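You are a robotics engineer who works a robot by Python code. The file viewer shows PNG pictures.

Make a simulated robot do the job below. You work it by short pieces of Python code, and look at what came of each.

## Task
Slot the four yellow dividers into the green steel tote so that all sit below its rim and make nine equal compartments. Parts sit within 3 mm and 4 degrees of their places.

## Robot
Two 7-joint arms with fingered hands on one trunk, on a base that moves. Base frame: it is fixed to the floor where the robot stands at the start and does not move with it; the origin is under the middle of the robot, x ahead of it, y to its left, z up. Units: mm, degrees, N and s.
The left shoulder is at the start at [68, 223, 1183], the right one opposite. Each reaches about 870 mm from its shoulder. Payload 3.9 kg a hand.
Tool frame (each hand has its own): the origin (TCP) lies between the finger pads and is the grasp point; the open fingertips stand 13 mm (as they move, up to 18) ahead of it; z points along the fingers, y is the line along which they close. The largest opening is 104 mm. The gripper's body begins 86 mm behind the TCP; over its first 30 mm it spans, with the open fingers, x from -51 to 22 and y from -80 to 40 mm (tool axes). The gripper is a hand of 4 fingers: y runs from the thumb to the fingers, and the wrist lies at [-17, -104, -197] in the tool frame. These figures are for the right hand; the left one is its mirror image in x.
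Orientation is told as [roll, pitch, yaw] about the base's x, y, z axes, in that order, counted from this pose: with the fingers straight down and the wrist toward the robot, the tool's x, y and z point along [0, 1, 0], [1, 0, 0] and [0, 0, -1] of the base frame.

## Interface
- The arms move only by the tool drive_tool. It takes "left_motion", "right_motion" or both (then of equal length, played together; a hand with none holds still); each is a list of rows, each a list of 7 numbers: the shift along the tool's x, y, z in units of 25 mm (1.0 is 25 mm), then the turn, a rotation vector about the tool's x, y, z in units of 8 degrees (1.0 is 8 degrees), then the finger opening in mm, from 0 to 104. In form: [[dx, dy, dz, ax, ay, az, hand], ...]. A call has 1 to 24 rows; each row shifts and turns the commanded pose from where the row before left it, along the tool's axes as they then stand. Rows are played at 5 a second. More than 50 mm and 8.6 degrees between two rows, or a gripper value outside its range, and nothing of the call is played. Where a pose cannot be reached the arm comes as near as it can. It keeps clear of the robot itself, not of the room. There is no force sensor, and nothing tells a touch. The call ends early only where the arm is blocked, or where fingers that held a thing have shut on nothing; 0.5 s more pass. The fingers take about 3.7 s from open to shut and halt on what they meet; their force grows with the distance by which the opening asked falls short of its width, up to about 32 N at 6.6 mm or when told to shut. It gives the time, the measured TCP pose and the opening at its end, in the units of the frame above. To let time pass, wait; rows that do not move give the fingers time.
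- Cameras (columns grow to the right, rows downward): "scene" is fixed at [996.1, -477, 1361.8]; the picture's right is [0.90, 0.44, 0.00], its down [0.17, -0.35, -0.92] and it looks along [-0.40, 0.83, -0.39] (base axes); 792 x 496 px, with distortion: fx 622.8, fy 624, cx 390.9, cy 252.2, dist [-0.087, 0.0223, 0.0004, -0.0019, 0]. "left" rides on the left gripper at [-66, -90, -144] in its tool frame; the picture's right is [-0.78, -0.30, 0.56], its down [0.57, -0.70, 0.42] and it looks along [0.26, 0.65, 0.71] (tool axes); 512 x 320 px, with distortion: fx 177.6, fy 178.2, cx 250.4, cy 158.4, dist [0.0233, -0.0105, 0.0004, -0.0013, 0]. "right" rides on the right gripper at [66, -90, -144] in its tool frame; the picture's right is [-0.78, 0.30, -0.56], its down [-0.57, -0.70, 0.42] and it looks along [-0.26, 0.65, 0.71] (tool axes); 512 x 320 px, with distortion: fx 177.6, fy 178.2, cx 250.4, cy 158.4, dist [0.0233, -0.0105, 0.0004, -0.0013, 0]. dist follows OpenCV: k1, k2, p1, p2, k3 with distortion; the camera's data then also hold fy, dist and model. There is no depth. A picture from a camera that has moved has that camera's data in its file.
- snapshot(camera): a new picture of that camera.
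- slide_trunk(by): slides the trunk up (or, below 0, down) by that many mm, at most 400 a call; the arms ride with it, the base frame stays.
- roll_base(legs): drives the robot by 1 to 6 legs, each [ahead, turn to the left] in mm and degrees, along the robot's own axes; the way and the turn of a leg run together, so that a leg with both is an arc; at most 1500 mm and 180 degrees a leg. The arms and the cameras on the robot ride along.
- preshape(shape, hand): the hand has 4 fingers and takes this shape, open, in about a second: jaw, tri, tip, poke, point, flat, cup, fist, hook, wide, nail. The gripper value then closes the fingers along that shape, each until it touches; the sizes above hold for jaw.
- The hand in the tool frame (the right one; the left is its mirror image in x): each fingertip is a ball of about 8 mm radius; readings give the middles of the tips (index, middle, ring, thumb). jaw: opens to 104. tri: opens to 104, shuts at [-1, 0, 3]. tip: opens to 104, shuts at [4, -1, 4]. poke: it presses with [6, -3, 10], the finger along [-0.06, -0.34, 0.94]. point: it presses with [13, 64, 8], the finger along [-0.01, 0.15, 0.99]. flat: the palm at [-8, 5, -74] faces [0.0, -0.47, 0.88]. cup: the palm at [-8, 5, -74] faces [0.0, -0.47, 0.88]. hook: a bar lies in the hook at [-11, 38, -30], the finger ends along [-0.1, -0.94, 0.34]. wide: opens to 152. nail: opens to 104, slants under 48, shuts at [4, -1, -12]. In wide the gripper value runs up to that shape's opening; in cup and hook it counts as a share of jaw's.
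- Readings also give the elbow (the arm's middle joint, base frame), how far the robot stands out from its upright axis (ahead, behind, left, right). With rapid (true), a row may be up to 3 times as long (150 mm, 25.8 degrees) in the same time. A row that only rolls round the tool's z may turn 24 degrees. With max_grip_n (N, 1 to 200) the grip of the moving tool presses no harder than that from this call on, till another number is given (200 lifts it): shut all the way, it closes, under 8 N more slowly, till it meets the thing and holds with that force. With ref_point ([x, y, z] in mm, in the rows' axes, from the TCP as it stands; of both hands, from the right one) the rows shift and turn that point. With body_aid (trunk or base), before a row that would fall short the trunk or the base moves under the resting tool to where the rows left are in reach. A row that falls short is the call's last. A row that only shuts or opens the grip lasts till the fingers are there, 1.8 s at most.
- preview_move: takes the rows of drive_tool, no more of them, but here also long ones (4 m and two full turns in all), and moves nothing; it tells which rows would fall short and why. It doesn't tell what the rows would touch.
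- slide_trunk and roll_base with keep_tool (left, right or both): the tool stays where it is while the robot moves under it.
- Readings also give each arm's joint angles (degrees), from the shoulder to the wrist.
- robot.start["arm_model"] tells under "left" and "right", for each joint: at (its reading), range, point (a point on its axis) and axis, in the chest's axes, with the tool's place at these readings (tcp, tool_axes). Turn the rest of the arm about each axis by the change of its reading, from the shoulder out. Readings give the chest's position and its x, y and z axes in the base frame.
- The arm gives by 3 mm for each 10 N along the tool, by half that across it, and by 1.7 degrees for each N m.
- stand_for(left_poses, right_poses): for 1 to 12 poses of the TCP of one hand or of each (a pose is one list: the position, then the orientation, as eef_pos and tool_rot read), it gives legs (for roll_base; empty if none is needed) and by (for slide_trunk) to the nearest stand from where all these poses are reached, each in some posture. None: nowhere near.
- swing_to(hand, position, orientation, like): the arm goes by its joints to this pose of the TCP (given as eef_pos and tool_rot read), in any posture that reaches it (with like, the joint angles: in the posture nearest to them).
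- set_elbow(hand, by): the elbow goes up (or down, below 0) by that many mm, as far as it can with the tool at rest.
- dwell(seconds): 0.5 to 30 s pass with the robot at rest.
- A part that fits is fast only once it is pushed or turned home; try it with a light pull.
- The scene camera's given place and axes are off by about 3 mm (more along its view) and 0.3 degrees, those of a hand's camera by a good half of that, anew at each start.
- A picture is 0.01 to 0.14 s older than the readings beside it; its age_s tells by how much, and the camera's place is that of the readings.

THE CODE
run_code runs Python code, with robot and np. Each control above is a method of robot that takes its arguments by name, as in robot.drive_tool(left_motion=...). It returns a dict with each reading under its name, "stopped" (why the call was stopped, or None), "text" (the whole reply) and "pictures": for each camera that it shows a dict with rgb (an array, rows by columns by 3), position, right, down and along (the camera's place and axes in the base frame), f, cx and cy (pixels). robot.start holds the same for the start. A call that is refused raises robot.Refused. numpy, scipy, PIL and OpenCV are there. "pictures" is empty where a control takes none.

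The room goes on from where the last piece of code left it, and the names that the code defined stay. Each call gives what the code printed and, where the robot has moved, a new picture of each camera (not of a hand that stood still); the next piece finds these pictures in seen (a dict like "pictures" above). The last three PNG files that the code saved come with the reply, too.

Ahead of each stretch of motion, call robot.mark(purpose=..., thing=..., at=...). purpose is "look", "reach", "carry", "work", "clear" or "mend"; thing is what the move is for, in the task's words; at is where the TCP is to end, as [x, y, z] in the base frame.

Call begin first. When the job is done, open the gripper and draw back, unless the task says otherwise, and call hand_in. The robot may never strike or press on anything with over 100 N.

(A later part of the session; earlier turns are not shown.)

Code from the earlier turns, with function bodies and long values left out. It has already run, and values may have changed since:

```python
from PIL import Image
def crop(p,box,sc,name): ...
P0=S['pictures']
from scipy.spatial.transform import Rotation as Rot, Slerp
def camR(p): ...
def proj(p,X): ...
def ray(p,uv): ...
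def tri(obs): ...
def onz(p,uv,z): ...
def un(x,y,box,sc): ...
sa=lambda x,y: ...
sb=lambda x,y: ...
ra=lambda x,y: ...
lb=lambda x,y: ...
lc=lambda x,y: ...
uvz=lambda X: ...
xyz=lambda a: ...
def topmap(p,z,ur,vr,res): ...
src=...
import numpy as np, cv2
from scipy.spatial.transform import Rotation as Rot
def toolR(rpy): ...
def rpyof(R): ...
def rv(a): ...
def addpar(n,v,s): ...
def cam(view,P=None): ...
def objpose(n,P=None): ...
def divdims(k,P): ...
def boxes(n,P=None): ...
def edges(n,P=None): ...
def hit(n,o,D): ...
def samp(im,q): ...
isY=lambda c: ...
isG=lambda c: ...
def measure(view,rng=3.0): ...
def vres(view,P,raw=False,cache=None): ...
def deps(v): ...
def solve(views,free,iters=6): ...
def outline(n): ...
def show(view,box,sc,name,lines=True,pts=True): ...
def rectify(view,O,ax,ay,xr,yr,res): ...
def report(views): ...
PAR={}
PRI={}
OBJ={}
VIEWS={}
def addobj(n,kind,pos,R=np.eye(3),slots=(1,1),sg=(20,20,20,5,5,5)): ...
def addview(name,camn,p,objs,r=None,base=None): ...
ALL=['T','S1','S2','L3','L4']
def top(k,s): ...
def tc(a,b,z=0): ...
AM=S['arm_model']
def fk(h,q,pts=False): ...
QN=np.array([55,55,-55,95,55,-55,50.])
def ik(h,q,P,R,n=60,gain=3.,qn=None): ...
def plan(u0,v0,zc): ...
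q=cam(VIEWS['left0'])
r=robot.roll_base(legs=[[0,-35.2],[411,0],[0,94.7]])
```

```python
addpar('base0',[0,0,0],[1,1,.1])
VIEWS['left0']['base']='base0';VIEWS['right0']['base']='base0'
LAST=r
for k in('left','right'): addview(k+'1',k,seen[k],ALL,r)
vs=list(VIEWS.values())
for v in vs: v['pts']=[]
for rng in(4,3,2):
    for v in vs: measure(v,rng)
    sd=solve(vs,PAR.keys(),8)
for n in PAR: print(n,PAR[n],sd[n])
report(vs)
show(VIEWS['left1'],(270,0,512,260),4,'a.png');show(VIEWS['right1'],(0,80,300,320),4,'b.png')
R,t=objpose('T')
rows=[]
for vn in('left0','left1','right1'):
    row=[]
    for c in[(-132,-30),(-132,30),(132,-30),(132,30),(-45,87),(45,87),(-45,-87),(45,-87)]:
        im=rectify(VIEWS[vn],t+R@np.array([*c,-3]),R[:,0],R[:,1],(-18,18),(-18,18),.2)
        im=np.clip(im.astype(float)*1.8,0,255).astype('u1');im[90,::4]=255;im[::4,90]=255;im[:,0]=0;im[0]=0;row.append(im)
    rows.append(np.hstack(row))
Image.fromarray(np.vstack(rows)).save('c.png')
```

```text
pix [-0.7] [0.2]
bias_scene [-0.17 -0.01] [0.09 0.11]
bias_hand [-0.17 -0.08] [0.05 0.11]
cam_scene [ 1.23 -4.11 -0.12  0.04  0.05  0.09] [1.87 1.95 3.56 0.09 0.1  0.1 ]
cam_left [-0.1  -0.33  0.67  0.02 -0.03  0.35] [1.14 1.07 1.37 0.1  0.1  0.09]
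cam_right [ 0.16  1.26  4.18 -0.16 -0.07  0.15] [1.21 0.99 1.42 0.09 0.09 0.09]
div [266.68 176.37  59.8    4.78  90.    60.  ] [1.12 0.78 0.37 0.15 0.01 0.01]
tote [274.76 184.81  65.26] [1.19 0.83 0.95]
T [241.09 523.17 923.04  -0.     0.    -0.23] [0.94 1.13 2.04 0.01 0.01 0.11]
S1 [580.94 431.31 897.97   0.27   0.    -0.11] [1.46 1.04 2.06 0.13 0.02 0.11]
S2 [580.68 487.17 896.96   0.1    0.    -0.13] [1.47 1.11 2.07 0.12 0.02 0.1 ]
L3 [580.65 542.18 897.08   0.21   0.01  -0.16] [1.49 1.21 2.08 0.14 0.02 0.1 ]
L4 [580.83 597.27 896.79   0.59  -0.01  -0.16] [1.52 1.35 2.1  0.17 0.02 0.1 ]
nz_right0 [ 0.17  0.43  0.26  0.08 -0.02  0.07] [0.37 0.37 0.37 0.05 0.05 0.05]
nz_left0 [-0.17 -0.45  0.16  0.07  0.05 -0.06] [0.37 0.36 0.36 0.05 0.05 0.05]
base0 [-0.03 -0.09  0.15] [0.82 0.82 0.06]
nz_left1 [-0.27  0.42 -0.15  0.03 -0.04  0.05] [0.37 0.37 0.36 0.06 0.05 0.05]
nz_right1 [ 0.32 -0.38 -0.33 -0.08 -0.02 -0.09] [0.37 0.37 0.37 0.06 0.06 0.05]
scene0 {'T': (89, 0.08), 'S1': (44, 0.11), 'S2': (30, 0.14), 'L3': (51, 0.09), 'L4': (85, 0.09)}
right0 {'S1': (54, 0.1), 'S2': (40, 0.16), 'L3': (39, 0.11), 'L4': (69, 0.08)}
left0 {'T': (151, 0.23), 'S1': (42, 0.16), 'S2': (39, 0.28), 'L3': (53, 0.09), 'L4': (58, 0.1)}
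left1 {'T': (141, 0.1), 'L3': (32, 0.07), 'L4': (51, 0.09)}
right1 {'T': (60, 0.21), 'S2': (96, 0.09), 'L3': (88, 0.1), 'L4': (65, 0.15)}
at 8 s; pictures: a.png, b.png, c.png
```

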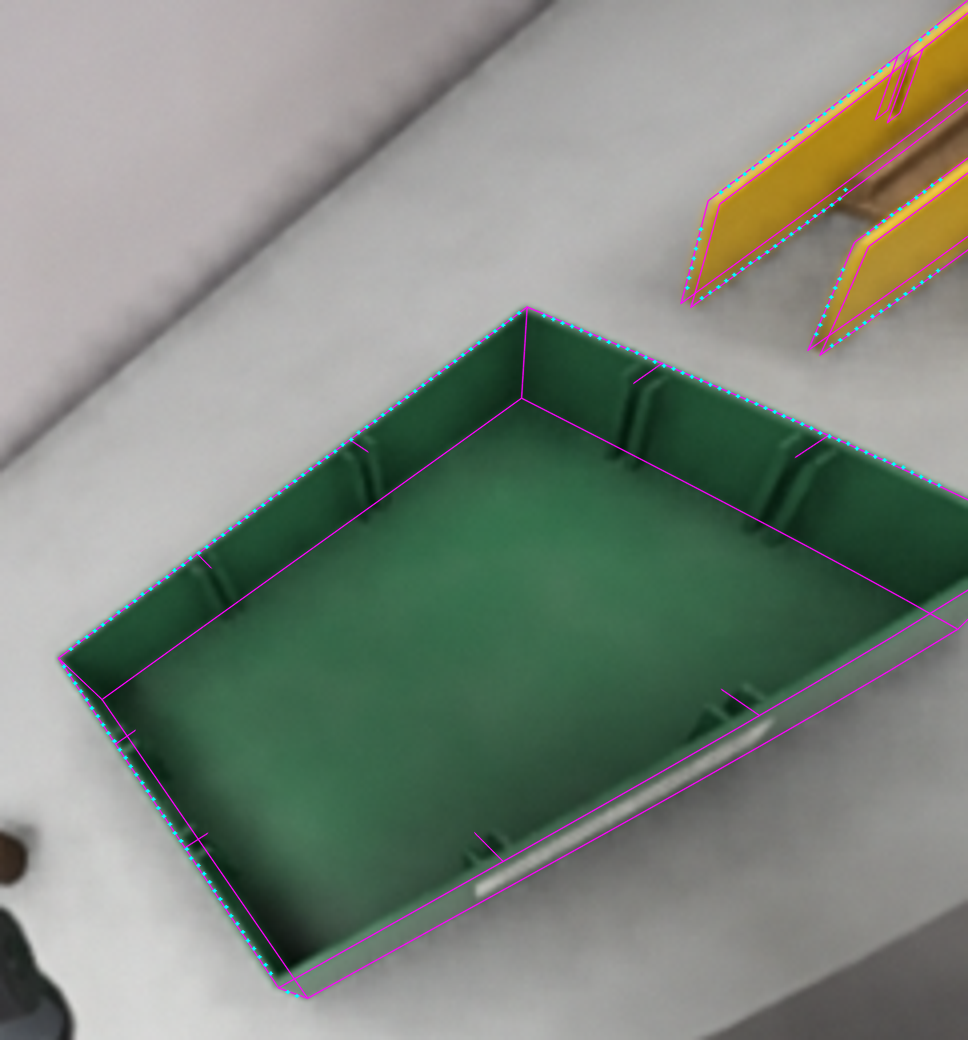

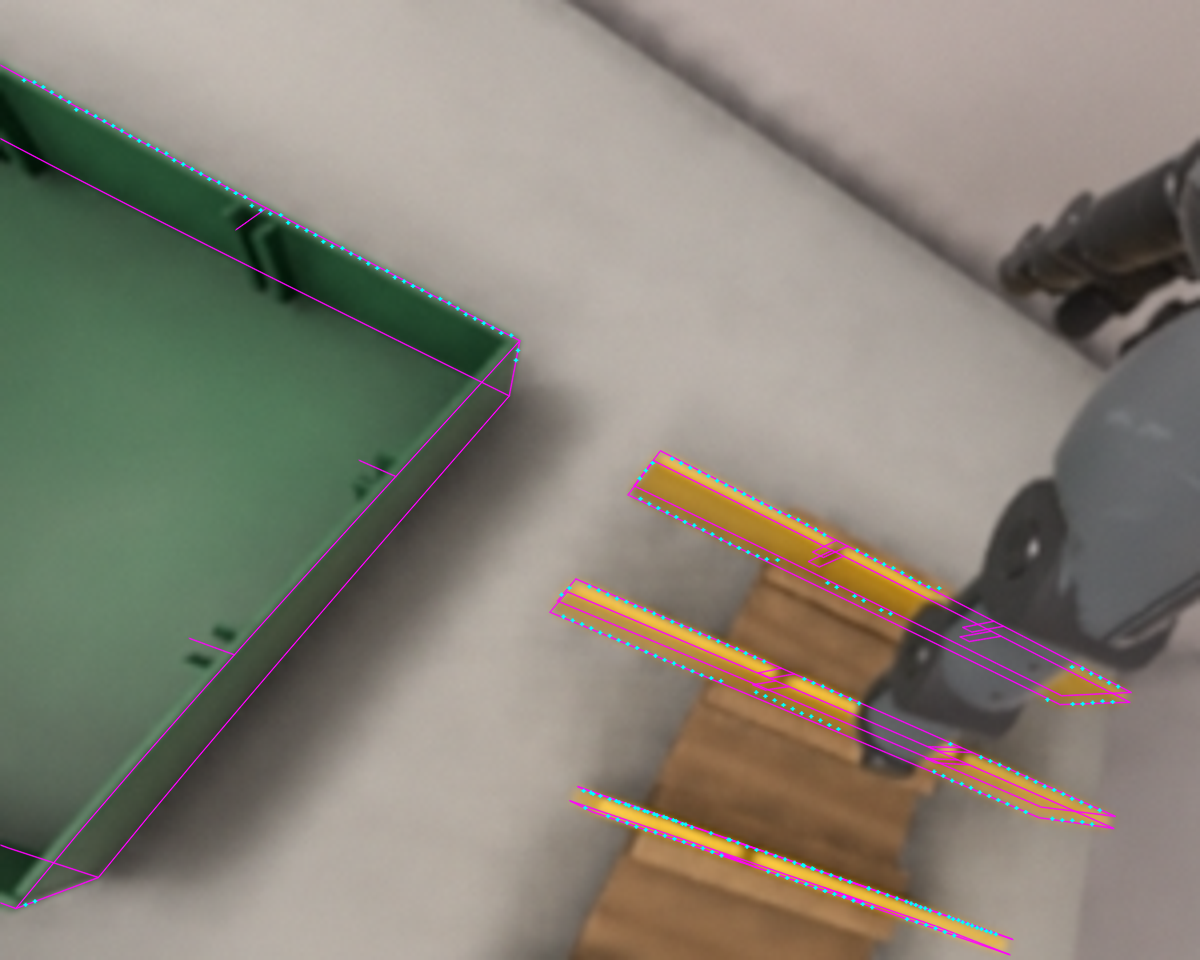

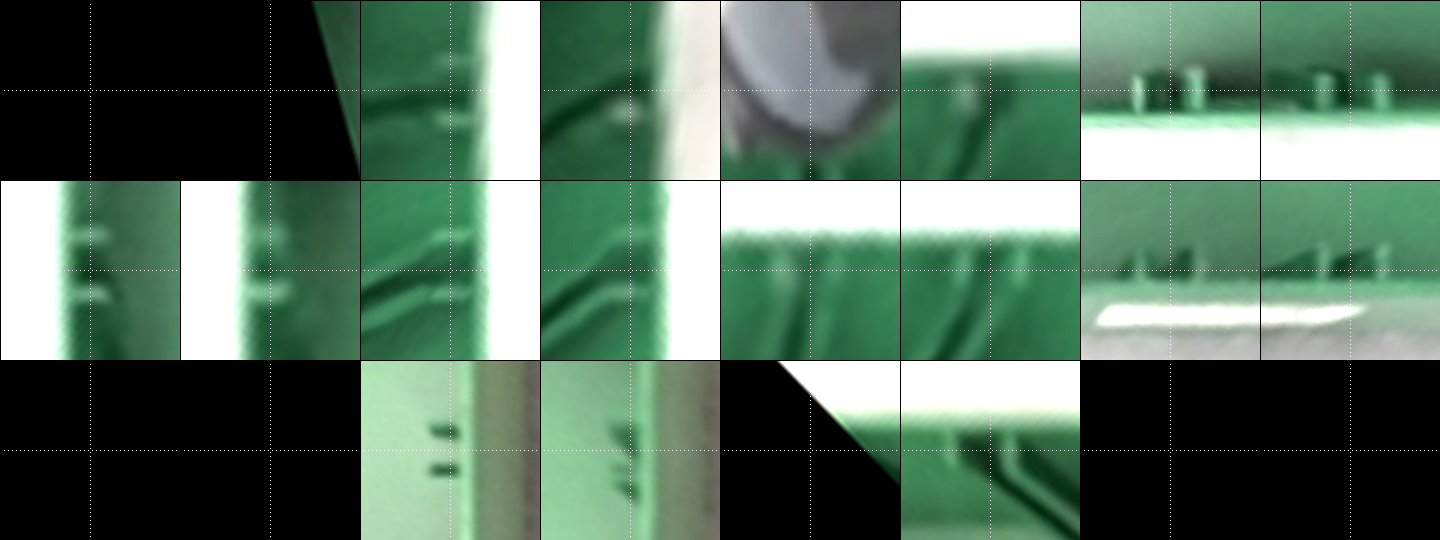

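```python
src=src.replace("f=-pr[:,0] if k=='T'","f=pr[:,1]-pr[:,0] if k=='T'").replace("or co[0]<85 or abs(co[0]-co[2])>25 or fi-fo<30","or co[0]<70 or abs(co[0]-co[2])>25 or fi-fo<16")
exec(src)
for rng in(2,2):
    for v in vs: measure(v,rng)
    sd=solve(vs,PAR.keys(),8)
for n in PAR: print(n,PAR[n],sd[n])
report(vs)
def chest(r): return np.array(r['chest axes']).T,np.array(r['chest position'])
def pose(h,r=None):
    r=r or LAST; return np.array(r[h+'_eef_pos']),toolR(r[h+'_tool_rot'])
Rc,tc_=chest(LAST)
Pg=xyz([581,597,1030]);Rg=toolR([0,0,59.85])
q1,e,m,el=ik('right',QN,(Pg-tc_)@Rc,Rc.T@Rg);print(q1,e)
q0=np.array(LAST['right_joint angles'])
for s in np.linspace(0,1,11):
    P,R=fk('right',q0+(q1-q0)*s);P=Rc@P+tc_;R=Rc@R
    print(round(s,1),uvz(P),uvz(P+R@[0,70,10]),uvz(P+R@[0,-70,10]),uvz(P+R@[66,-90,-144]))
```

```text
pix [-0.26] [0.2]
bias_scene [ 0.   -0.12] [0.09 0.11]
bias_hand [-0.14  0.08] [0.05 0.11]
cam_scene [ 1.63 -4.41  0.44  0.16 -0.    0.05] [1.86 1.95 3.56 0.09 0.1  0.1 ]
cam_left [ 0.2   1.49  0.36  0.17 -0.02  0.24] [1.14 1.07 1.37 0.1  0.1  0.09]
cam_right [ 1.02  1.57  2.8  -0.11 -0.04  0.16] [1.21 1.   1.42 0.09 0.09 0.09]
div [265.82 175.82  59.19   4.76  90.    60.  ] [1.12 0.78 0.37 0.16 0.01 0.01]
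tote [273.75 184.4   66.15] [1.19 0.83 0.98]
T [239.61 522.38 927.37  -0.    -0.    -0.23] [0.93 1.13 2.04 0.01 0.01 0.11]
S1 [579.5  431.46 900.22   0.41   0.    -0.14] [1.46 1.04 2.05 0.13 0.02 0.11]
S2 [579.38 487.03 899.55   0.16   0.    -0.12] [1.47 1.1  2.06 0.12 0.02 0.1 ]
L3 [579.44 541.89 899.76   0.3    0.01  -0.14] [1.49 1.21 2.08 0.14 0.02 0.1 ]
L4 [579.69 596.8  899.67   0.72  -0.    -0.15] [1.52 1.35 2.1  0.17 0.02 0.1 ]
nz_right0 [ 0.13  0.41  0.37  0.1  -0.03  0.06] [0.37 0.37 0.37 0.05 0.05 0.05]
nz_left0 [-0.17 -0.34 -0.45  0.05  0.02 -0.09] [0.37 0.36 0.36 0.05 0.05 0.05]
base0 [-0.25  0.42  0.01] [0.82 0.82 0.06]
nz_left1 [-0.27  0.32  0.41  0.02 -0.04  0.07] [0.37 0.37 0.36 0.06 0.05 0.05]
nz_right1 [ 0.35 -0.37 -0.4  -0.09 -0.04 -0.07] [0.37 0.37 0.37 0.06 0.06 0.05]
scene0 {'T': (83, 0.12), 'S1': (44, 0.05), 'S2': (29, 0.07), 'L3': (50, 0.06), 'L4': (85, 0.03)}
right0 {'S1': (54, 0.12), 'S2': (41, 0.14), 'L3': (39, 0.11), 'L4': (69, 0.1)}
left0 {'T': (151, 0.09), 'S1': (42, 0.17), 'S2': (40, 0.29), 'L3': (53, 0.12), 'L4': (58, 0.11)}
left1 {'T': (142, 0.08), 'L3': (32, 0.08), 'L4': (51, 0.08)}
right1 {'T': (58, 0.12), 'S2': (93, 0.11), 'L3': (88, 0.11), 'L4': (67, 0.16)}
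[ 62.2   58.78 -53.96 109.79  52.47 -77.45  59.85] 1.4831555296557396e-12
0.0 [ 509.7   574.49 1104.27] [ 513.23  644.39 1094.2 ] [ 506.18  504.57 1094.33] [ 439.14  488.07 1248.29]
0.1 [ 415.49  545.51 1128.69] [ 415.58  613.76 1110.21] [ 405.15  475.57 1130.08] [ 426.09  477.8  1297.5 ]
0.2 [ 349.57  517.32 1191.51] [ 343.1   579.43 1158.34] [ 338.34  451.92 1215.95] [ 443.21  484.   1344.2 ]
0.3 [ 325.51  510.56 1272.99] [ 305.07  559.34 1226.05] [ 326.17  459.78 1322.19] [ 482.18  506.92 1365.9 ]
0.4 [ 342.96  534.86 1343.69] [ 302.55  564.78 1293.97] [ 367.11  508.23 1404.58] [ 525.    534.28 1351.08]
0.5 [ 389.6   583.96 1377.09] [ 330.05  597.14 1341.31] [ 439.87  581.78 1426.76] [ 554.15  549.6  1306.87]
0.6 [ 447.6   639.26 1360.38] [ 377.99  647.55 1351.12] [ 515.21  648.57 1378.9 ] [ 561.56  544.4  1254.51]
0.7 [ 501.12  678.93 1298.11] [ 435.37  698.89 1314.78] [ 569.74  678.75 1281.05] [ 550.92  524.55 1215.16]
0.8 [ 541.1   687.07 1207.91] [ 492.11  730.06 1235.33] [ 594.37  660.43 1169.8 ] [ 533.21  505.43 1196.31]
0.9 [ 566.26  658.29 1112.07] [ 541.37  722.39 1128.55] [ 593.96  602.96 1077.84] [ 519.27  499.68 1188.42]
1.0 [ 580.99  596.99 1030.02] [ 581.17  666.99 1020.02] [ 580.81  526.99 1020.02] [ 514.76  507.16 1174.01]
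at 8 s; pictures: none, as the robot has not moved
```

```python
robot.mark(purpose='reach',thing='long yellow divider',at=xyz([580,597,913]).tolist())
try:
    r=robot.swing_to(hand='right',position=xyz([580,597,1010]).tolist(),orientation=[0,0,59.85],like=[60,58,-55,110,50,-76,60]);LAST=r
    print(r['text'])
except robot.Refused as e: print('refused',e)
```

```text
t: 12.7
left_eef_pos: [312.1, 371.5, 1117.2]
left_tool_rot: [0.0, 0.0, 57.0]
left_grip_width: 103.5
left_shape: jaw
left_fingertips: [[-12.4, 59.3, 3.2], [11.0, 59.8, 3.3], [35.4, 59.5, -0.7], [-0.3, -59.5, 1.4]]
left_joint angles: [-6.2, 92.5, 25.1, 129.9, 80.7, -74.4, 41.0]
left_elbow: [-44.4, 116.8, 1207.2]
right_eef_pos: [801.9, 226.2, 1010.2]
right_tool_rot: [0.0, -0.1, 59.8]
right_grip_width: 103.6
right_shape: jaw
right_fingertips: [[12.0, 58.9, 3.4], [-11.3, 59.4, 3.7], [-34.2, 60.7, 0.4], [0.4, -60.3, 0.7]]
right_joint angles: [58.5, 56.9, -52.5, 109.4, 49.0, -77.3, 59.4]
right_elbow: [845.6, -208.6, 1137.8]
trunk travel left (down, up): [-636.0, 304.0]
robot x, y, heading: [337.9, -235.5, 56.9]
stands out: [718.0, 240.0, 581.0, 483.0]
chest position: [337.8, -234.6, 1183.0]
chest axes: [[0.5441, 0.839, -0.0002], [-0.839, 0.5441, 0.0], [0.0001, 0.0001, 1.0]]
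at 13 s; pictures: scene, right
```

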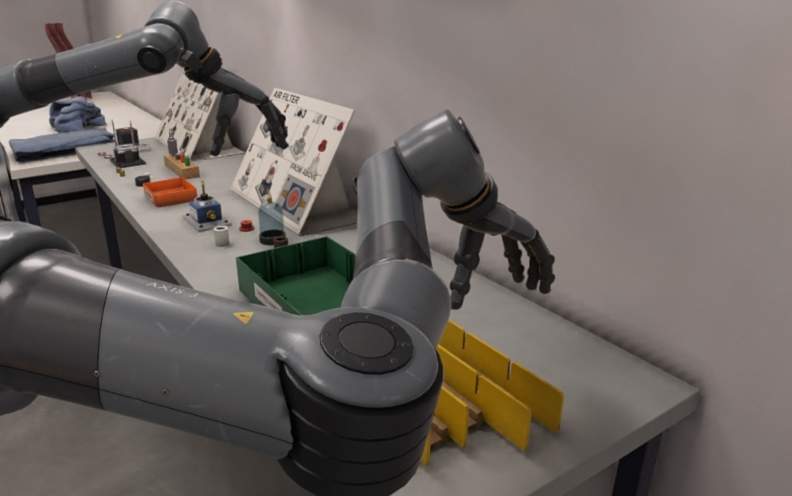

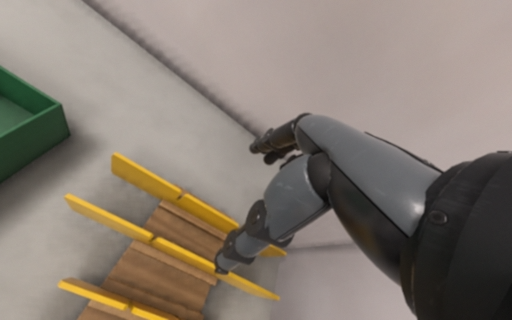

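```python
addview('right2','right',seen['right'],ALL,LAST);addview('scene2','scene',seen['scene'],ALL)
VIEWS['scene2']['skip']=['S1','S2','L3','L4']
def refit(free=None,views=None,rngs=(3,2),pr=None,it=6):
    vs=[VIEWS[n] for n in views] if views else list(VIEWS.values())
    for rng in rngs:
        for v in vs: measure(v,rng)
        sd=solve(vs,free or list(PAR.keys()),it)
    for n in (pr or sd):
        if not n.startswith('nz') or pr: print(n,PAR[n],sd[n])
    report(vs[-4:])
refit()
def path(P0_,R0_,wps,n,ease=True):
    """wps: list of (P,R); corners are rounded; returns n poses"""
    Ps=np.array([P0_]+[w[0] for w in wps]);Rs=Rot.from_matrix([R0_]+[w[1] for w in wps])
    d=[max(np.linalg.norm(Ps[i+1]-Ps[i]),4*np.degrees((Rs[i+1]*Rs[i].inv()).magnitude()),1e-3) for i in range(len(wps))]
    s=np.r_[0,np.cumsum(d)];sl=Slerp(s,Rs);t=np.arange(1,n+1)/n
    if ease: t=.55*t+.45*(3*t*t-2*t**3)
    out=[]
    for x in np.minimum(t*s[-1],s[-1]):
        w=min(25,x,s[-1]-x);xs=np.clip(x+np.linspace(-w,w,9),0,s[-1])
        out.append((np.array([np.interp(xs,s,Ps[:,k]).mean() for k in range(3)]),sl(xs).mean().as_matrix()))
    return out
def rows_of(P,R,poses,g):
    g=np.broadcast_to(g,len(poses));rows=[]
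    for (p,r_),gi in zip(poses,g):
        rows.append([*(R.T@(p-P)/25),*(np.degrees(Rot.from_matrix(R.T@r_).as_rotvec())/8),float(gi)]);P,R=p,r_
    return [[float(x) for x in r_] for r_ in rows]
def mk(h,wps,n,g,ease=True):
    P,R=pose(h);return rows_of(P,R,path(P,R,wps,n,ease),g)
def st(h):
    r=LAST;print(h,'t',r['t'],'uvz',uvz(r[h+'_eef_pos']),'rot',r[h+'_tool_rot'],'grip',r[h+'_grip_width'],'tips',r[h+'_fingertips'],'q',r[h+'_joint angles'],'stopped',r['stopped'])
def drive(**k):
    global LAST
    LAST=robot.drive_tool(**k)
    for h in('left','right'):
        if h+'_motion' in k: st(h)
    return LAST
```

```text
pix [-0.31] [0.19]
bias_scene [ 0.06 -0.27] [0.07 0.1 ]
bias_hand [-0.02 -0.04] [0.04 0.11]
cam_scene [ 1.93 -1.71 -3.6   0.2   0.1  -0.03] [1.7  1.71 2.83 0.07 0.09 0.07]
cam_left [-0.58  1.75  0.9   0.16 -0.02  0.26] [1.1  1.04 1.35 0.1  0.09 0.09]
cam_right [ 1.95  1.27  3.69 -0.13 -0.03  0.15] [1.14 0.98 1.37 0.08 0.08 0.08]
div [267.34 176.92  59.76   4.34  90.    60.  ] [0.86 0.61 0.32 0.14 0.01 0.01]
tote [276.32 186.43  66.03] [0.91 0.64 0.81]
T [239.49 523.99 924.42  -0.    -0.    -0.22] [0.9  1.01 1.73 0.01 0.01 0.1 ]
S1 [581.74 432.15 897.39   0.4   -0.    -0.14] [1.19 0.98 1.77 0.13 0.02 0.1 ]
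S2 [581.58 488.13 896.64   0.26   0.    -0.15] [1.2  1.02 1.77 0.11 0.02 0.1 ]
L3 [581.57 543.35 896.85   0.5    0.01  -0.15] [1.21 1.07 1.77 0.11 0.02 0.1 ]
L4 [581.73 598.67 896.76   0.79  -0.    -0.16] [1.24 1.16 1.78 0.15 0.02 0.1 ]
base0 [-0.36  0.42  0.03] [0.82 0.82 0.06]
left1 {'T': (142, 0.07), 'L3': (32, 0.04), 'L4': (51, 0.06)}
right1 {'T': (60, 0.06), 'S2': (81, 0.1), 'L3': (87, 0.11), 'L4': (69, 0.21)}
right2 {'T': (33, 0.06), 'S2': (25, 0.02), 'L3': (157, 0.19), 'L4': (93, 0.18)}
scene2 {'T': (55, 0.05)}
at 13 s; pictures: none, as the robot has not moved
```

```python
PRI['div']=(np.array([267,177,60,4,90,60.]),np.array([.4,.4,.2,.1,.01,.01]));PRI['tote']=(np.array([276,186,66.]),np.array([.5,.5,1]))
Pg=xyz([581.7,598.5,912]);Rg=toolR([0,0,59.85])
robot.mark(purpose='reach',thing='long yellow divider',at=Pg.tolist())
LAST=robot.preshape(shape='tri',hand='right');st('right')
drive(right_motion=mk('right',[(Pg,Rg)],15,30))
```

```text
right t 13.6 uvz [ 580.99  597.09 1010.2 ] rot [-0.2, -0.2, 59.9] grip 103.9 tips [[12.0, 58.9, 3.4], [-11.3, 59.4, 3.7], [-29.5, -7.7, -47.0], [0.4, -60.3, 0.7]] q [58.6, 56.8, -52.6, 109.4, 48.9, -77.3, 59.3] stopped None
right t 17.1 uvz [580.19 597.09 912.2 ] rot [0.1, 0.4, 59.9] grip 28.8 tips [[8.5, 22.9, 3.8], [-10.8, 22.4, 3.9], [-29.1, -6.8, -53.8], [-0.1, -22.6, 2.9]] q [51.4, 53.7, -58.8, 105.3, 39.3, -68.3, 62.0] stopped None
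at 17 s; pictures: scene, right
```

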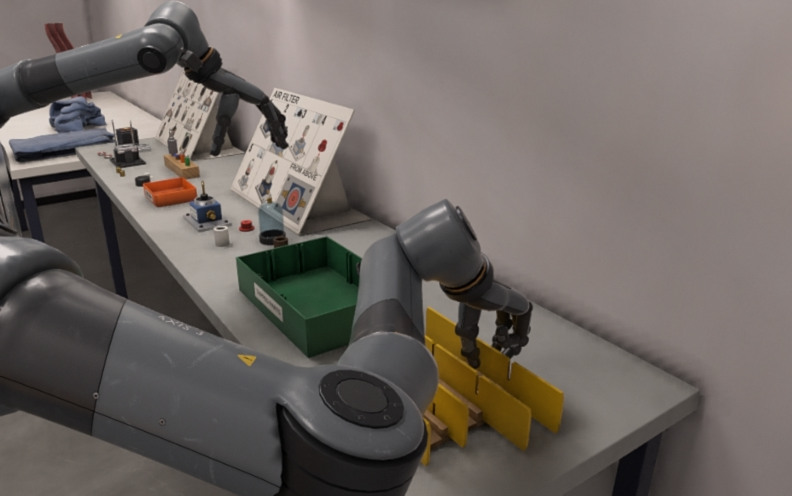

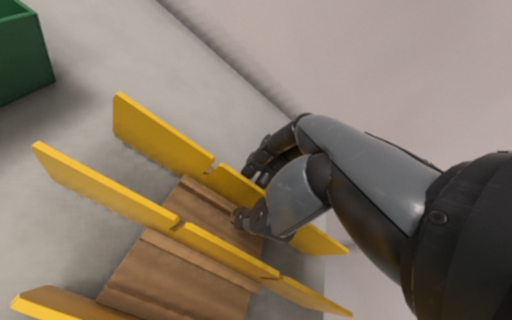

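```python
addview('right3','right',seen['right'],ALL,LAST)
refit(pr=list(PAR.keys()))
def inhand(n,vn):
    v=VIEWS[vn];nz=PAR[v['nz']];Rt=rv(nz[3:])@toolR(v['rot']);Pt=v['tcp']+nz[:3];R,t=objpose(n)
    return Rt.T@R,Rt.T@(t-Pt)
print(inhand('L4','right3'))
show(VIEWS['right3'],(0,60,370,320),4,'a.png')
p=seen['right'];P,R=pose('right');print(R.T@(p['position']-P),camR(p)@R)
for n,v in VIEWS.items():
    if v['cam']!='scene': print(n,toolR(v['rot']).T@(v['p']['position']-v['tcp']),(v['R']@toolR(v['rot']))[2]*100)
```

```text
pix [-0.49] [0.18]
bias_scene [ 0.11 -0.36] [0.05 0.08]
bias_hand [ 0.06 -0.14] [0.03 0.09]
cam_scene [ 1.84 -1.23 -3.24  0.22  0.09 -0.04] [1.62 1.56 1.42 0.07 0.09 0.07]
cam_left [-0.27  0.97  0.96  0.17 -0.03  0.27] [1.05 1.   1.35 0.09 0.09 0.09]
cam_right [ 1.61  0.96  3.74 -0.15  0.02  0.13] [1.06 0.95 1.3  0.07 0.07 0.08]
div [267.29 177.06  59.85   3.96  90.    60.  ] [0.26 0.23 0.15 0.07 0.01 0.01]
tote [276.33 186.52  66.1 ] [0.35 0.26 0.61]
T [240.22 523.81 924.59  -0.    -0.    -0.22] [0.86 0.93 1.44 0.01 0.01 0.1 ]
S1 [582.12 431.99 897.44   0.34  -0.    -0.15] [0.88 0.97 1.43 0.12 0.02 0.1 ]
S2 [581.94 488.   896.58   0.41   0.    -0.18] [0.88 0.97 1.43 0.1  0.02 0.1 ]
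L3 [581.89 543.17 896.8    0.33   0.01  -0.15] [0.89 0.98 1.44 0.09 0.02 0.09]
L4 [582.07 598.39 896.77   0.68   0.    -0.16] [0.92 0.99 1.44 0.11 0.02 0.09]
nz_right0 [ 0.07  0.2   0.31  0.1  -0.04  0.08] [0.36 0.36 0.35 0.05 0.05 0.05]
nz_left0 [-0.12 -0.11 -0.34  0.05  0.02 -0.08] [0.36 0.36 0.35 0.05 0.05 0.05]
base0 [-0.27  0.54  0.04] [0.8  0.81 0.06]
nz_left1 [-0.09  0.18  0.32  0.03 -0.03  0.07] [0.36 0.36 0.36 0.06 0.05 0.05]
nz_right1 [ 0.55 -0.45 -1.08 -0.05 -0.02 -0.09] [0.28 0.28 0.3  0.05 0.05 0.04]
nz_right2 [-0.13 -0.17 -0.06 -0.04  0.04 -0.02] [0.25 0.24 0.25 0.05 0.05 0.04]
nz_right3 [-0.2   0.51  0.83 -0.03 -0.04  0.02] [0.26 0.26 0.27 0.05 0.05 0.04]
right1 {'T': (59, 0.11), 'S2': (65, 0.13), 'L3': (87, 0.15), 'L4': (69, 0.21)}
right2 {'T': (33, 0.09), 'S2': (25, 0.04), 'L3': (155, 0.14), 'L4': (93, 0.12)}
scene2 {'T': (55, 0.1)}
right3 {'T': (27, 0.11), 'S2': (5, 0.03), 'L3': (189, 0.11), 'L4': (145, 0.07)}
(array([[-1.  , -0.  ,  0.  ],
       [-0.  ,  1.  , -0.02],
       [-0.  , -0.02, -1.  ]]), array([-2.32,  1.08, 16.25]))
[  65.99  -89.95 -140.66] [[-0.78  0.3  -0.56]
 [-0.57 -0.7   0.42]
 [-0.27  0.65  0.71]]
right0 [  65.5  -89.  -142.4] [-26.56  64.78  71.4 ]
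left0 [ -64.4  -88.3 -145.1] [26.59 64.7  71.46]
left1 [ -67.09  -89.16 -142.8 ] [26.3  64.86 71.42]
right1 [  67.43  -90.55 -143.  ] [-26.31  64.82  71.46]
right2 [  67.03  -90.14 -142.36] [-26.72  64.85  71.28]
right3 [  65.99  -89.95 -140.66] [-26.54  64.85  71.34]
at 17 s; pictures: a.png
```

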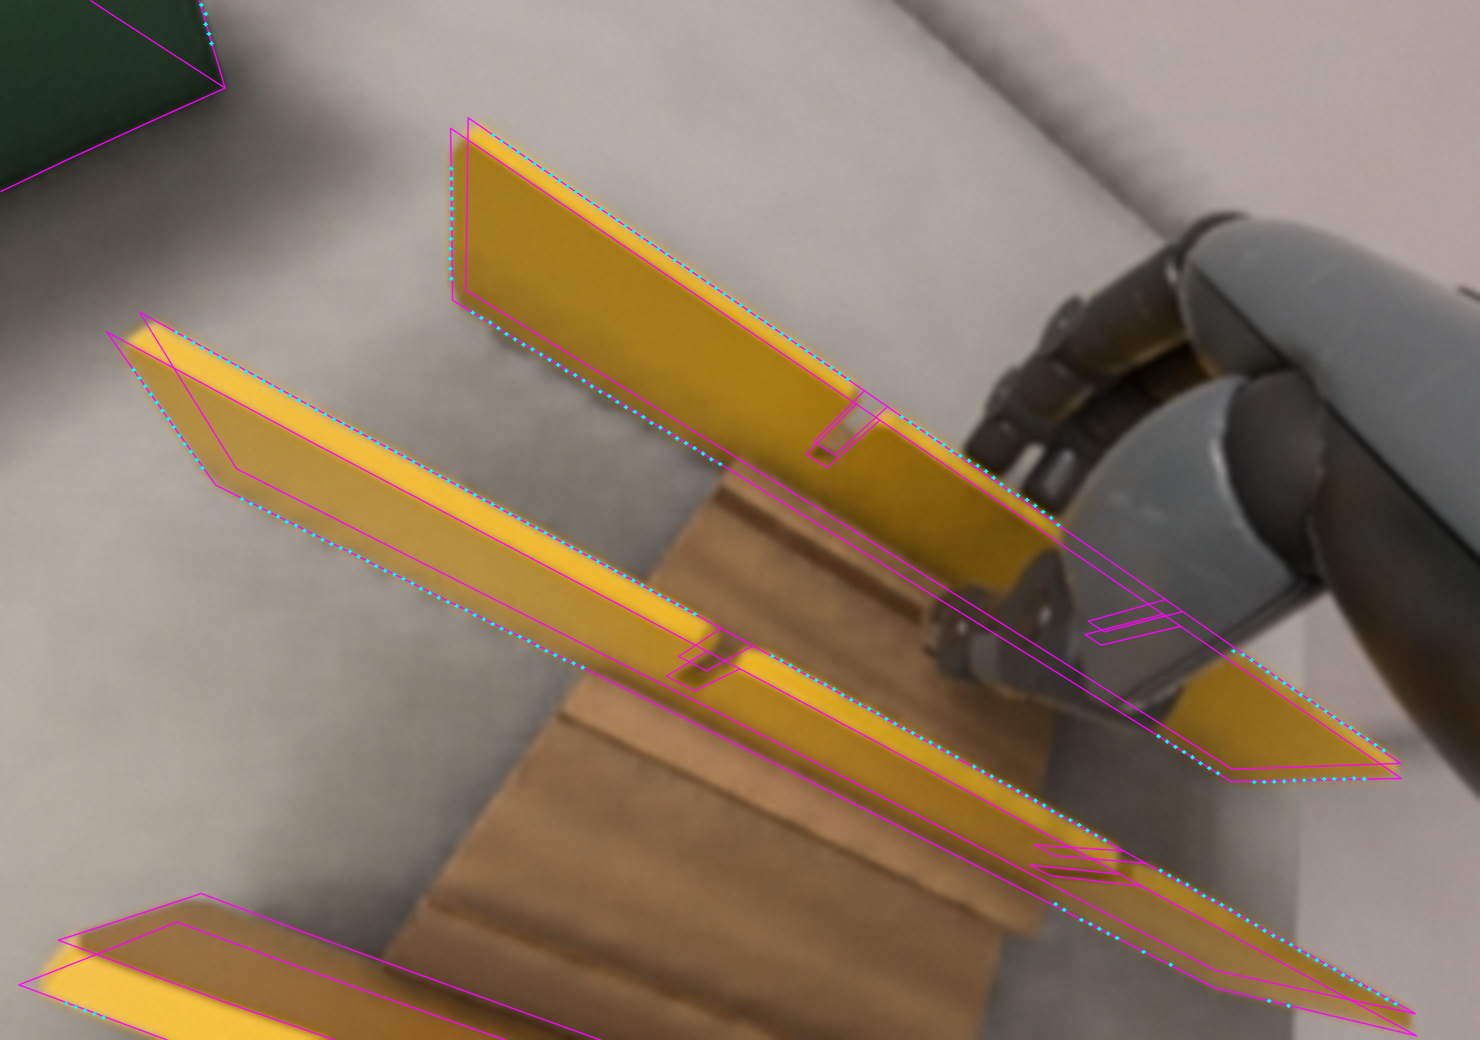

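```python
for n in PAR:
    if n.startswith('nz'): PRI[n]=(np.zeros(6),np.array([.9,.9,.9,.12,.12,.12]))
_av=addview
def addview(name,camn,p,objs,r=None,base=None):
    v=_av(name,camn,p,objs,r,base)
    if camn!='scene': PRI[v['nz']]=(np.zeros(6),np.array([.9,.9,.9,.12,.12,.12]))
    return v
refit(pr=list(PAR.keys()),rngs=(2,))
def mounts():
  for n,v in VIEWS.items():
    if v['cam']!='scene':
        q=cam(v);Rt=toolR(v['rot']);ref=VIEWS[v['cam']+'1'];M0=camR(cam(ref))@toolR(ref['rot'])
        print(n,Rt.T@(q['position']-v['tcp']),np.degrees(Rot.from_matrix((camR(q)@Rt).T@M0).as_rotvec()))
mounts()
drive(right_motion=[[0,0.03,0,0,0,0,0]]+[[0,0,0,0,0,0,0]]*2,max_grip_n=20)
```

```text
pix [-0.4] [0.2]
bias_scene [ 0.05 -0.36] [0.05 0.08]
bias_hand [ 0.02 -0.14] [0.03 0.09]
cam_scene [ 1.6  -1.11 -1.64  0.26  0.12 -0.06] [1.71 1.6  1.53 0.07 0.1  0.07]
cam_left [-0.14  0.7   0.74  0.14 -0.07  0.26] [1.14 1.11 1.49 0.11 0.11 0.1 ]
cam_right [ 1.25  0.59  3.68 -0.15  0.06  0.13] [1.14 1.05 1.4  0.09 0.09 0.09]
div [267.09 176.95  59.9    4.    90.    60.  ] [0.27 0.23 0.15 0.08 0.01 0.01]
tote [276.23 186.22  66.03] [0.36 0.28 0.61]
T [240.12 524.3  925.21   0.    -0.    -0.26] [1.   1.09 1.49 0.01 0.01 0.11]
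S1 [581.7  432.46 898.02   0.4   -0.    -0.17] [1.01 1.09 1.47 0.12 0.02 0.11]
S2 [581.48 488.43 897.15   0.46   0.    -0.21] [1.01 1.1  1.48 0.11 0.02 0.1 ]
L3 [581.45 543.43 897.53   0.34   0.    -0.19] [1.02 1.11 1.48 0.1  0.02 0.1 ]
L4 [581.62 598.56 897.54   0.72   0.    -0.18] [1.05 1.12 1.49 0.12 0.02 0.1 ]
nz_right0 [-0.06  0.23  0.34  0.19 -0.01  0.14] [0.75 0.74 0.65 0.09 0.09 0.08]
nz_left0 [ 0.01  0.1  -0.79  0.12  0.01 -0.12] [0.76 0.74 0.69 0.1  0.09 0.09]
base0 [-0.06  0.41 -0.  ] [0.84 0.84 0.07]
nz_left1 [-0.14  0.03  0.73  0.08 -0.03  0.08] [0.74 0.76 0.7  0.1  0.09 0.09]
nz_right1 [ 0.97 -0.35 -1.7  -0.06  0.01 -0.13] [0.55 0.54 0.54 0.08 0.09 0.06]
nz_right2 [-0.1   0.03  0.04 -0.08  0.04 -0.06] [0.52 0.51 0.49 0.08 0.08 0.06]
nz_right3 [-0.2   0.67  1.34 -0.1  -0.08 -0.03] [0.51 0.52 0.5  0.07 0.08 0.06]
right1 {'T': (59, 0.12), 'S2': (66, 0.1), 'L3': (87, 0.16), 'L4': (69, 0.21)}
right2 {'T': (33, 0.07), 'S2': (25, 0.06), 'L3': (156, 0.14), 'L4': (92, 0.1)}
scene2 {'T': (54, 0.11)}
right3 {'T': (27, 0.11), 'S2': (5, 0.02), 'L3': (191, 0.09), 'L4': (145, 0.07)}
right0 [  63.19  -86.98 -140.74] [-0.05  0.05 -0.23]
left0 [ -63.31  -88.42 -143.44] [0.17 0.21 0.06]
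left1 [ -66.43  -89.3  -142.62] [0. 0. 0.]
right1 [  64.42  -87.69 -139.17] [0. 0. 0.]
right2 [  64.94  -87.53 -140.37] [-0.03 -0.18  0.05]
right3 [  64.56  -86.99 -139.76] [-0.05 -0.25 -0.06]
right t 19.1 uvz [579.46 599.55 912.3 ] rot [0.2, 0.3, 59.8] grip 0.1 tips [[7.2, 4.9, 4.8], [-11.6, 5.0, 2.8], [-30.3, -6.8, -60.2], [-1.0, -11.2, 2.2]] q [51.5, 53.5, -58.8, 105.0, 39.2, -68.1, 62.0] stopped None
at 19 s; pictures: scene, right
```

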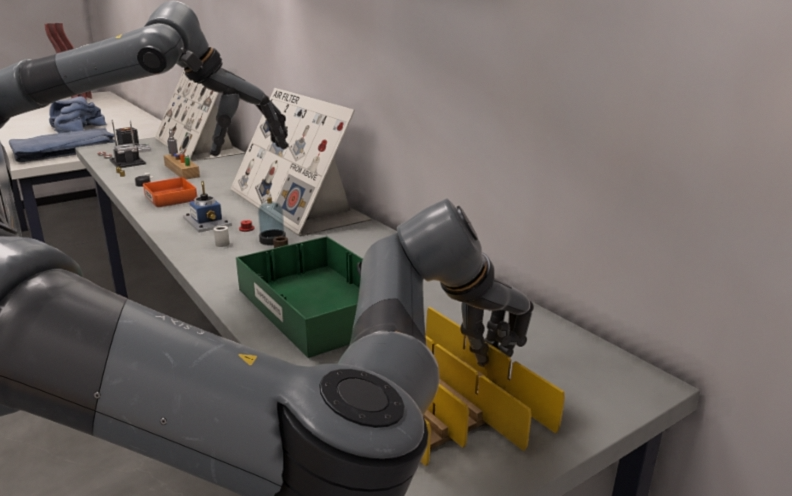

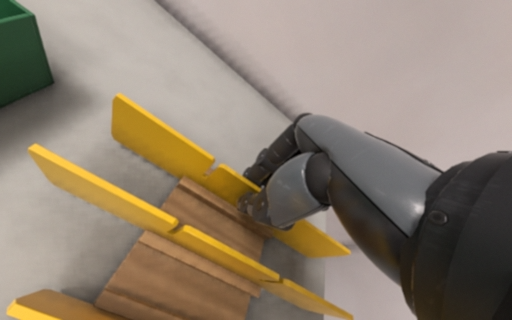

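```python
Rg=toolR([0,0,59.75])
robot.mark(purpose='carry',thing='long yellow divider',at=xyz([238,556,907]).tolist())
P,R=pose('right');a=uvz(P)
drive(right_motion=mk('right',[(xyz([a[0],a[1],1005]),R),(xyz([300,558,1005]),Rg),(xyz([238,556,984]),Rg)],22,0))
```

```text
right t 23.9 uvz [238.45 554.4  983.5 ] rot [0.1, 0.0, 59.8] grip 0.1 tips [[7.2, 4.9, 4.8], [-11.0, 5.5, 3.5], [-31.0, -3.9, -63.6], [0.0, -9.4, 1.7]] q [79.4, 6.2, -69.1, 78.0, 39.2, -87.1, 81.9] stopped None
at 24 s; pictures: scene, right
```

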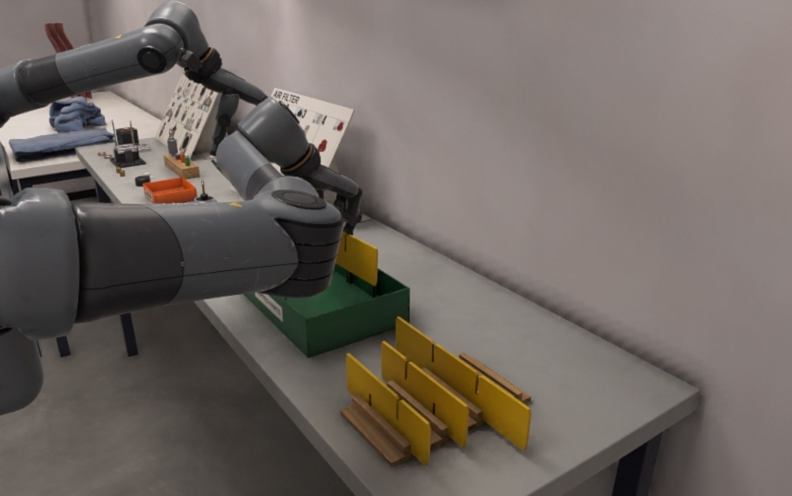

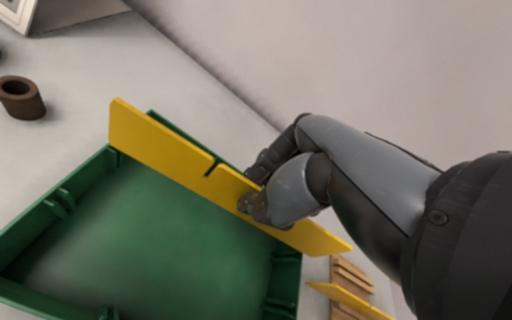

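```python
CNT=[4]
def hover(h,kind,slots,Robj,loc,fixed,cams=('scene','left','right'),skip=(),free_extra=(),rngs=(6,4,2,1.5)):
    """adds a held divider; loc: its middle in the tool frame; Robj: its nominal axes in bench axes"""
    k=CNT[0];CNT[0]+=1;n='H%d'%k;P,R=pose(h)
    addobj(n,kind,uvz(P+R@np.array(loc)),R=Robj,slots=slots,sg=(5,5,5,6,4,4));names=[]
    for c in cams:
        p=robot.snapshot(camera=c)['pictures'][c];v=addview(c+str(k),c,p,[n]+list(fixed),LAST);v['skip']=list(skip);names.append(c+str(k))
    refit(free=[n]+['nz_'+x for x in names if not x.startswith('scene')]+list(free_extra),views=names,rngs=rngs,pr=[n]+['nz_'+x for x in names if not x.startswith('scene')]+list(free_extra))
    rel(n,fixed[0]);return n,k
def rel(n,T='T'):
    R,t=objpose(n);Rt,tt=objpose(T);L,H,Th,p=divdims(OBJ[n]['kind'],PAR)
    for nm,x in[('bot-',(-L/2,0,-H/2)),('bot+',(L/2,0,-H/2)),('top-',(-L/2,0,H/2)),('top+',(L/2,0,H/2))]: print(nm,Rt.T@(R@x+t-tt))
n,k=hover('right','L',(1,1),np.eye(3),[-2,-2,15],['T'])
print(inhand(n,'right4'))
show(VIEWS['right4'],(0,60,370,320),4,'a.png');show(VIEWS['left4'],(270,0,512,260),4,'b.png');show(VIEWS['scene4'],(230,200,430,370),5,'c.png')
```

```text
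H4 [239.16 554.28 969.94  -5.    -1.68   0.82] [0.2  0.19 0.22 0.13 0.11 0.07]
nz_left4 [-0.8  -0.1   1.81 -0.06 -0.1   0.06] [0.31 0.43 0.41 0.09 0.09 0.07]
nz_right4 [-0.28  1.74  0.4  -0.16 -0.24 -0.18] [0.15 0.12 0.09 0.07 0.07 0.05]
scene4 {'H4': (37, 0.18), 'T': (17, 0.13)}
left4 {'H4': (66, 0.05), 'T': (50, 0.12)}
right4 {'H4': (188, 0.19), 'T': (125, 0.1)}
bot- [-133.65   24.7    11.09]
bot+ [133.27  30.06  18.73]
top- [-135.46   29.9    70.74]
top+ [131.46  35.25  78.37]
(array([[-1.  ,  0.02,  0.03],
       [ 0.02,  1.  ,  0.09],
       [-0.03,  0.09, -1.  ]]), array([-1.79, -1.47, 13.96]))
at 24 s; pictures: a.png, b.png, c.png
```

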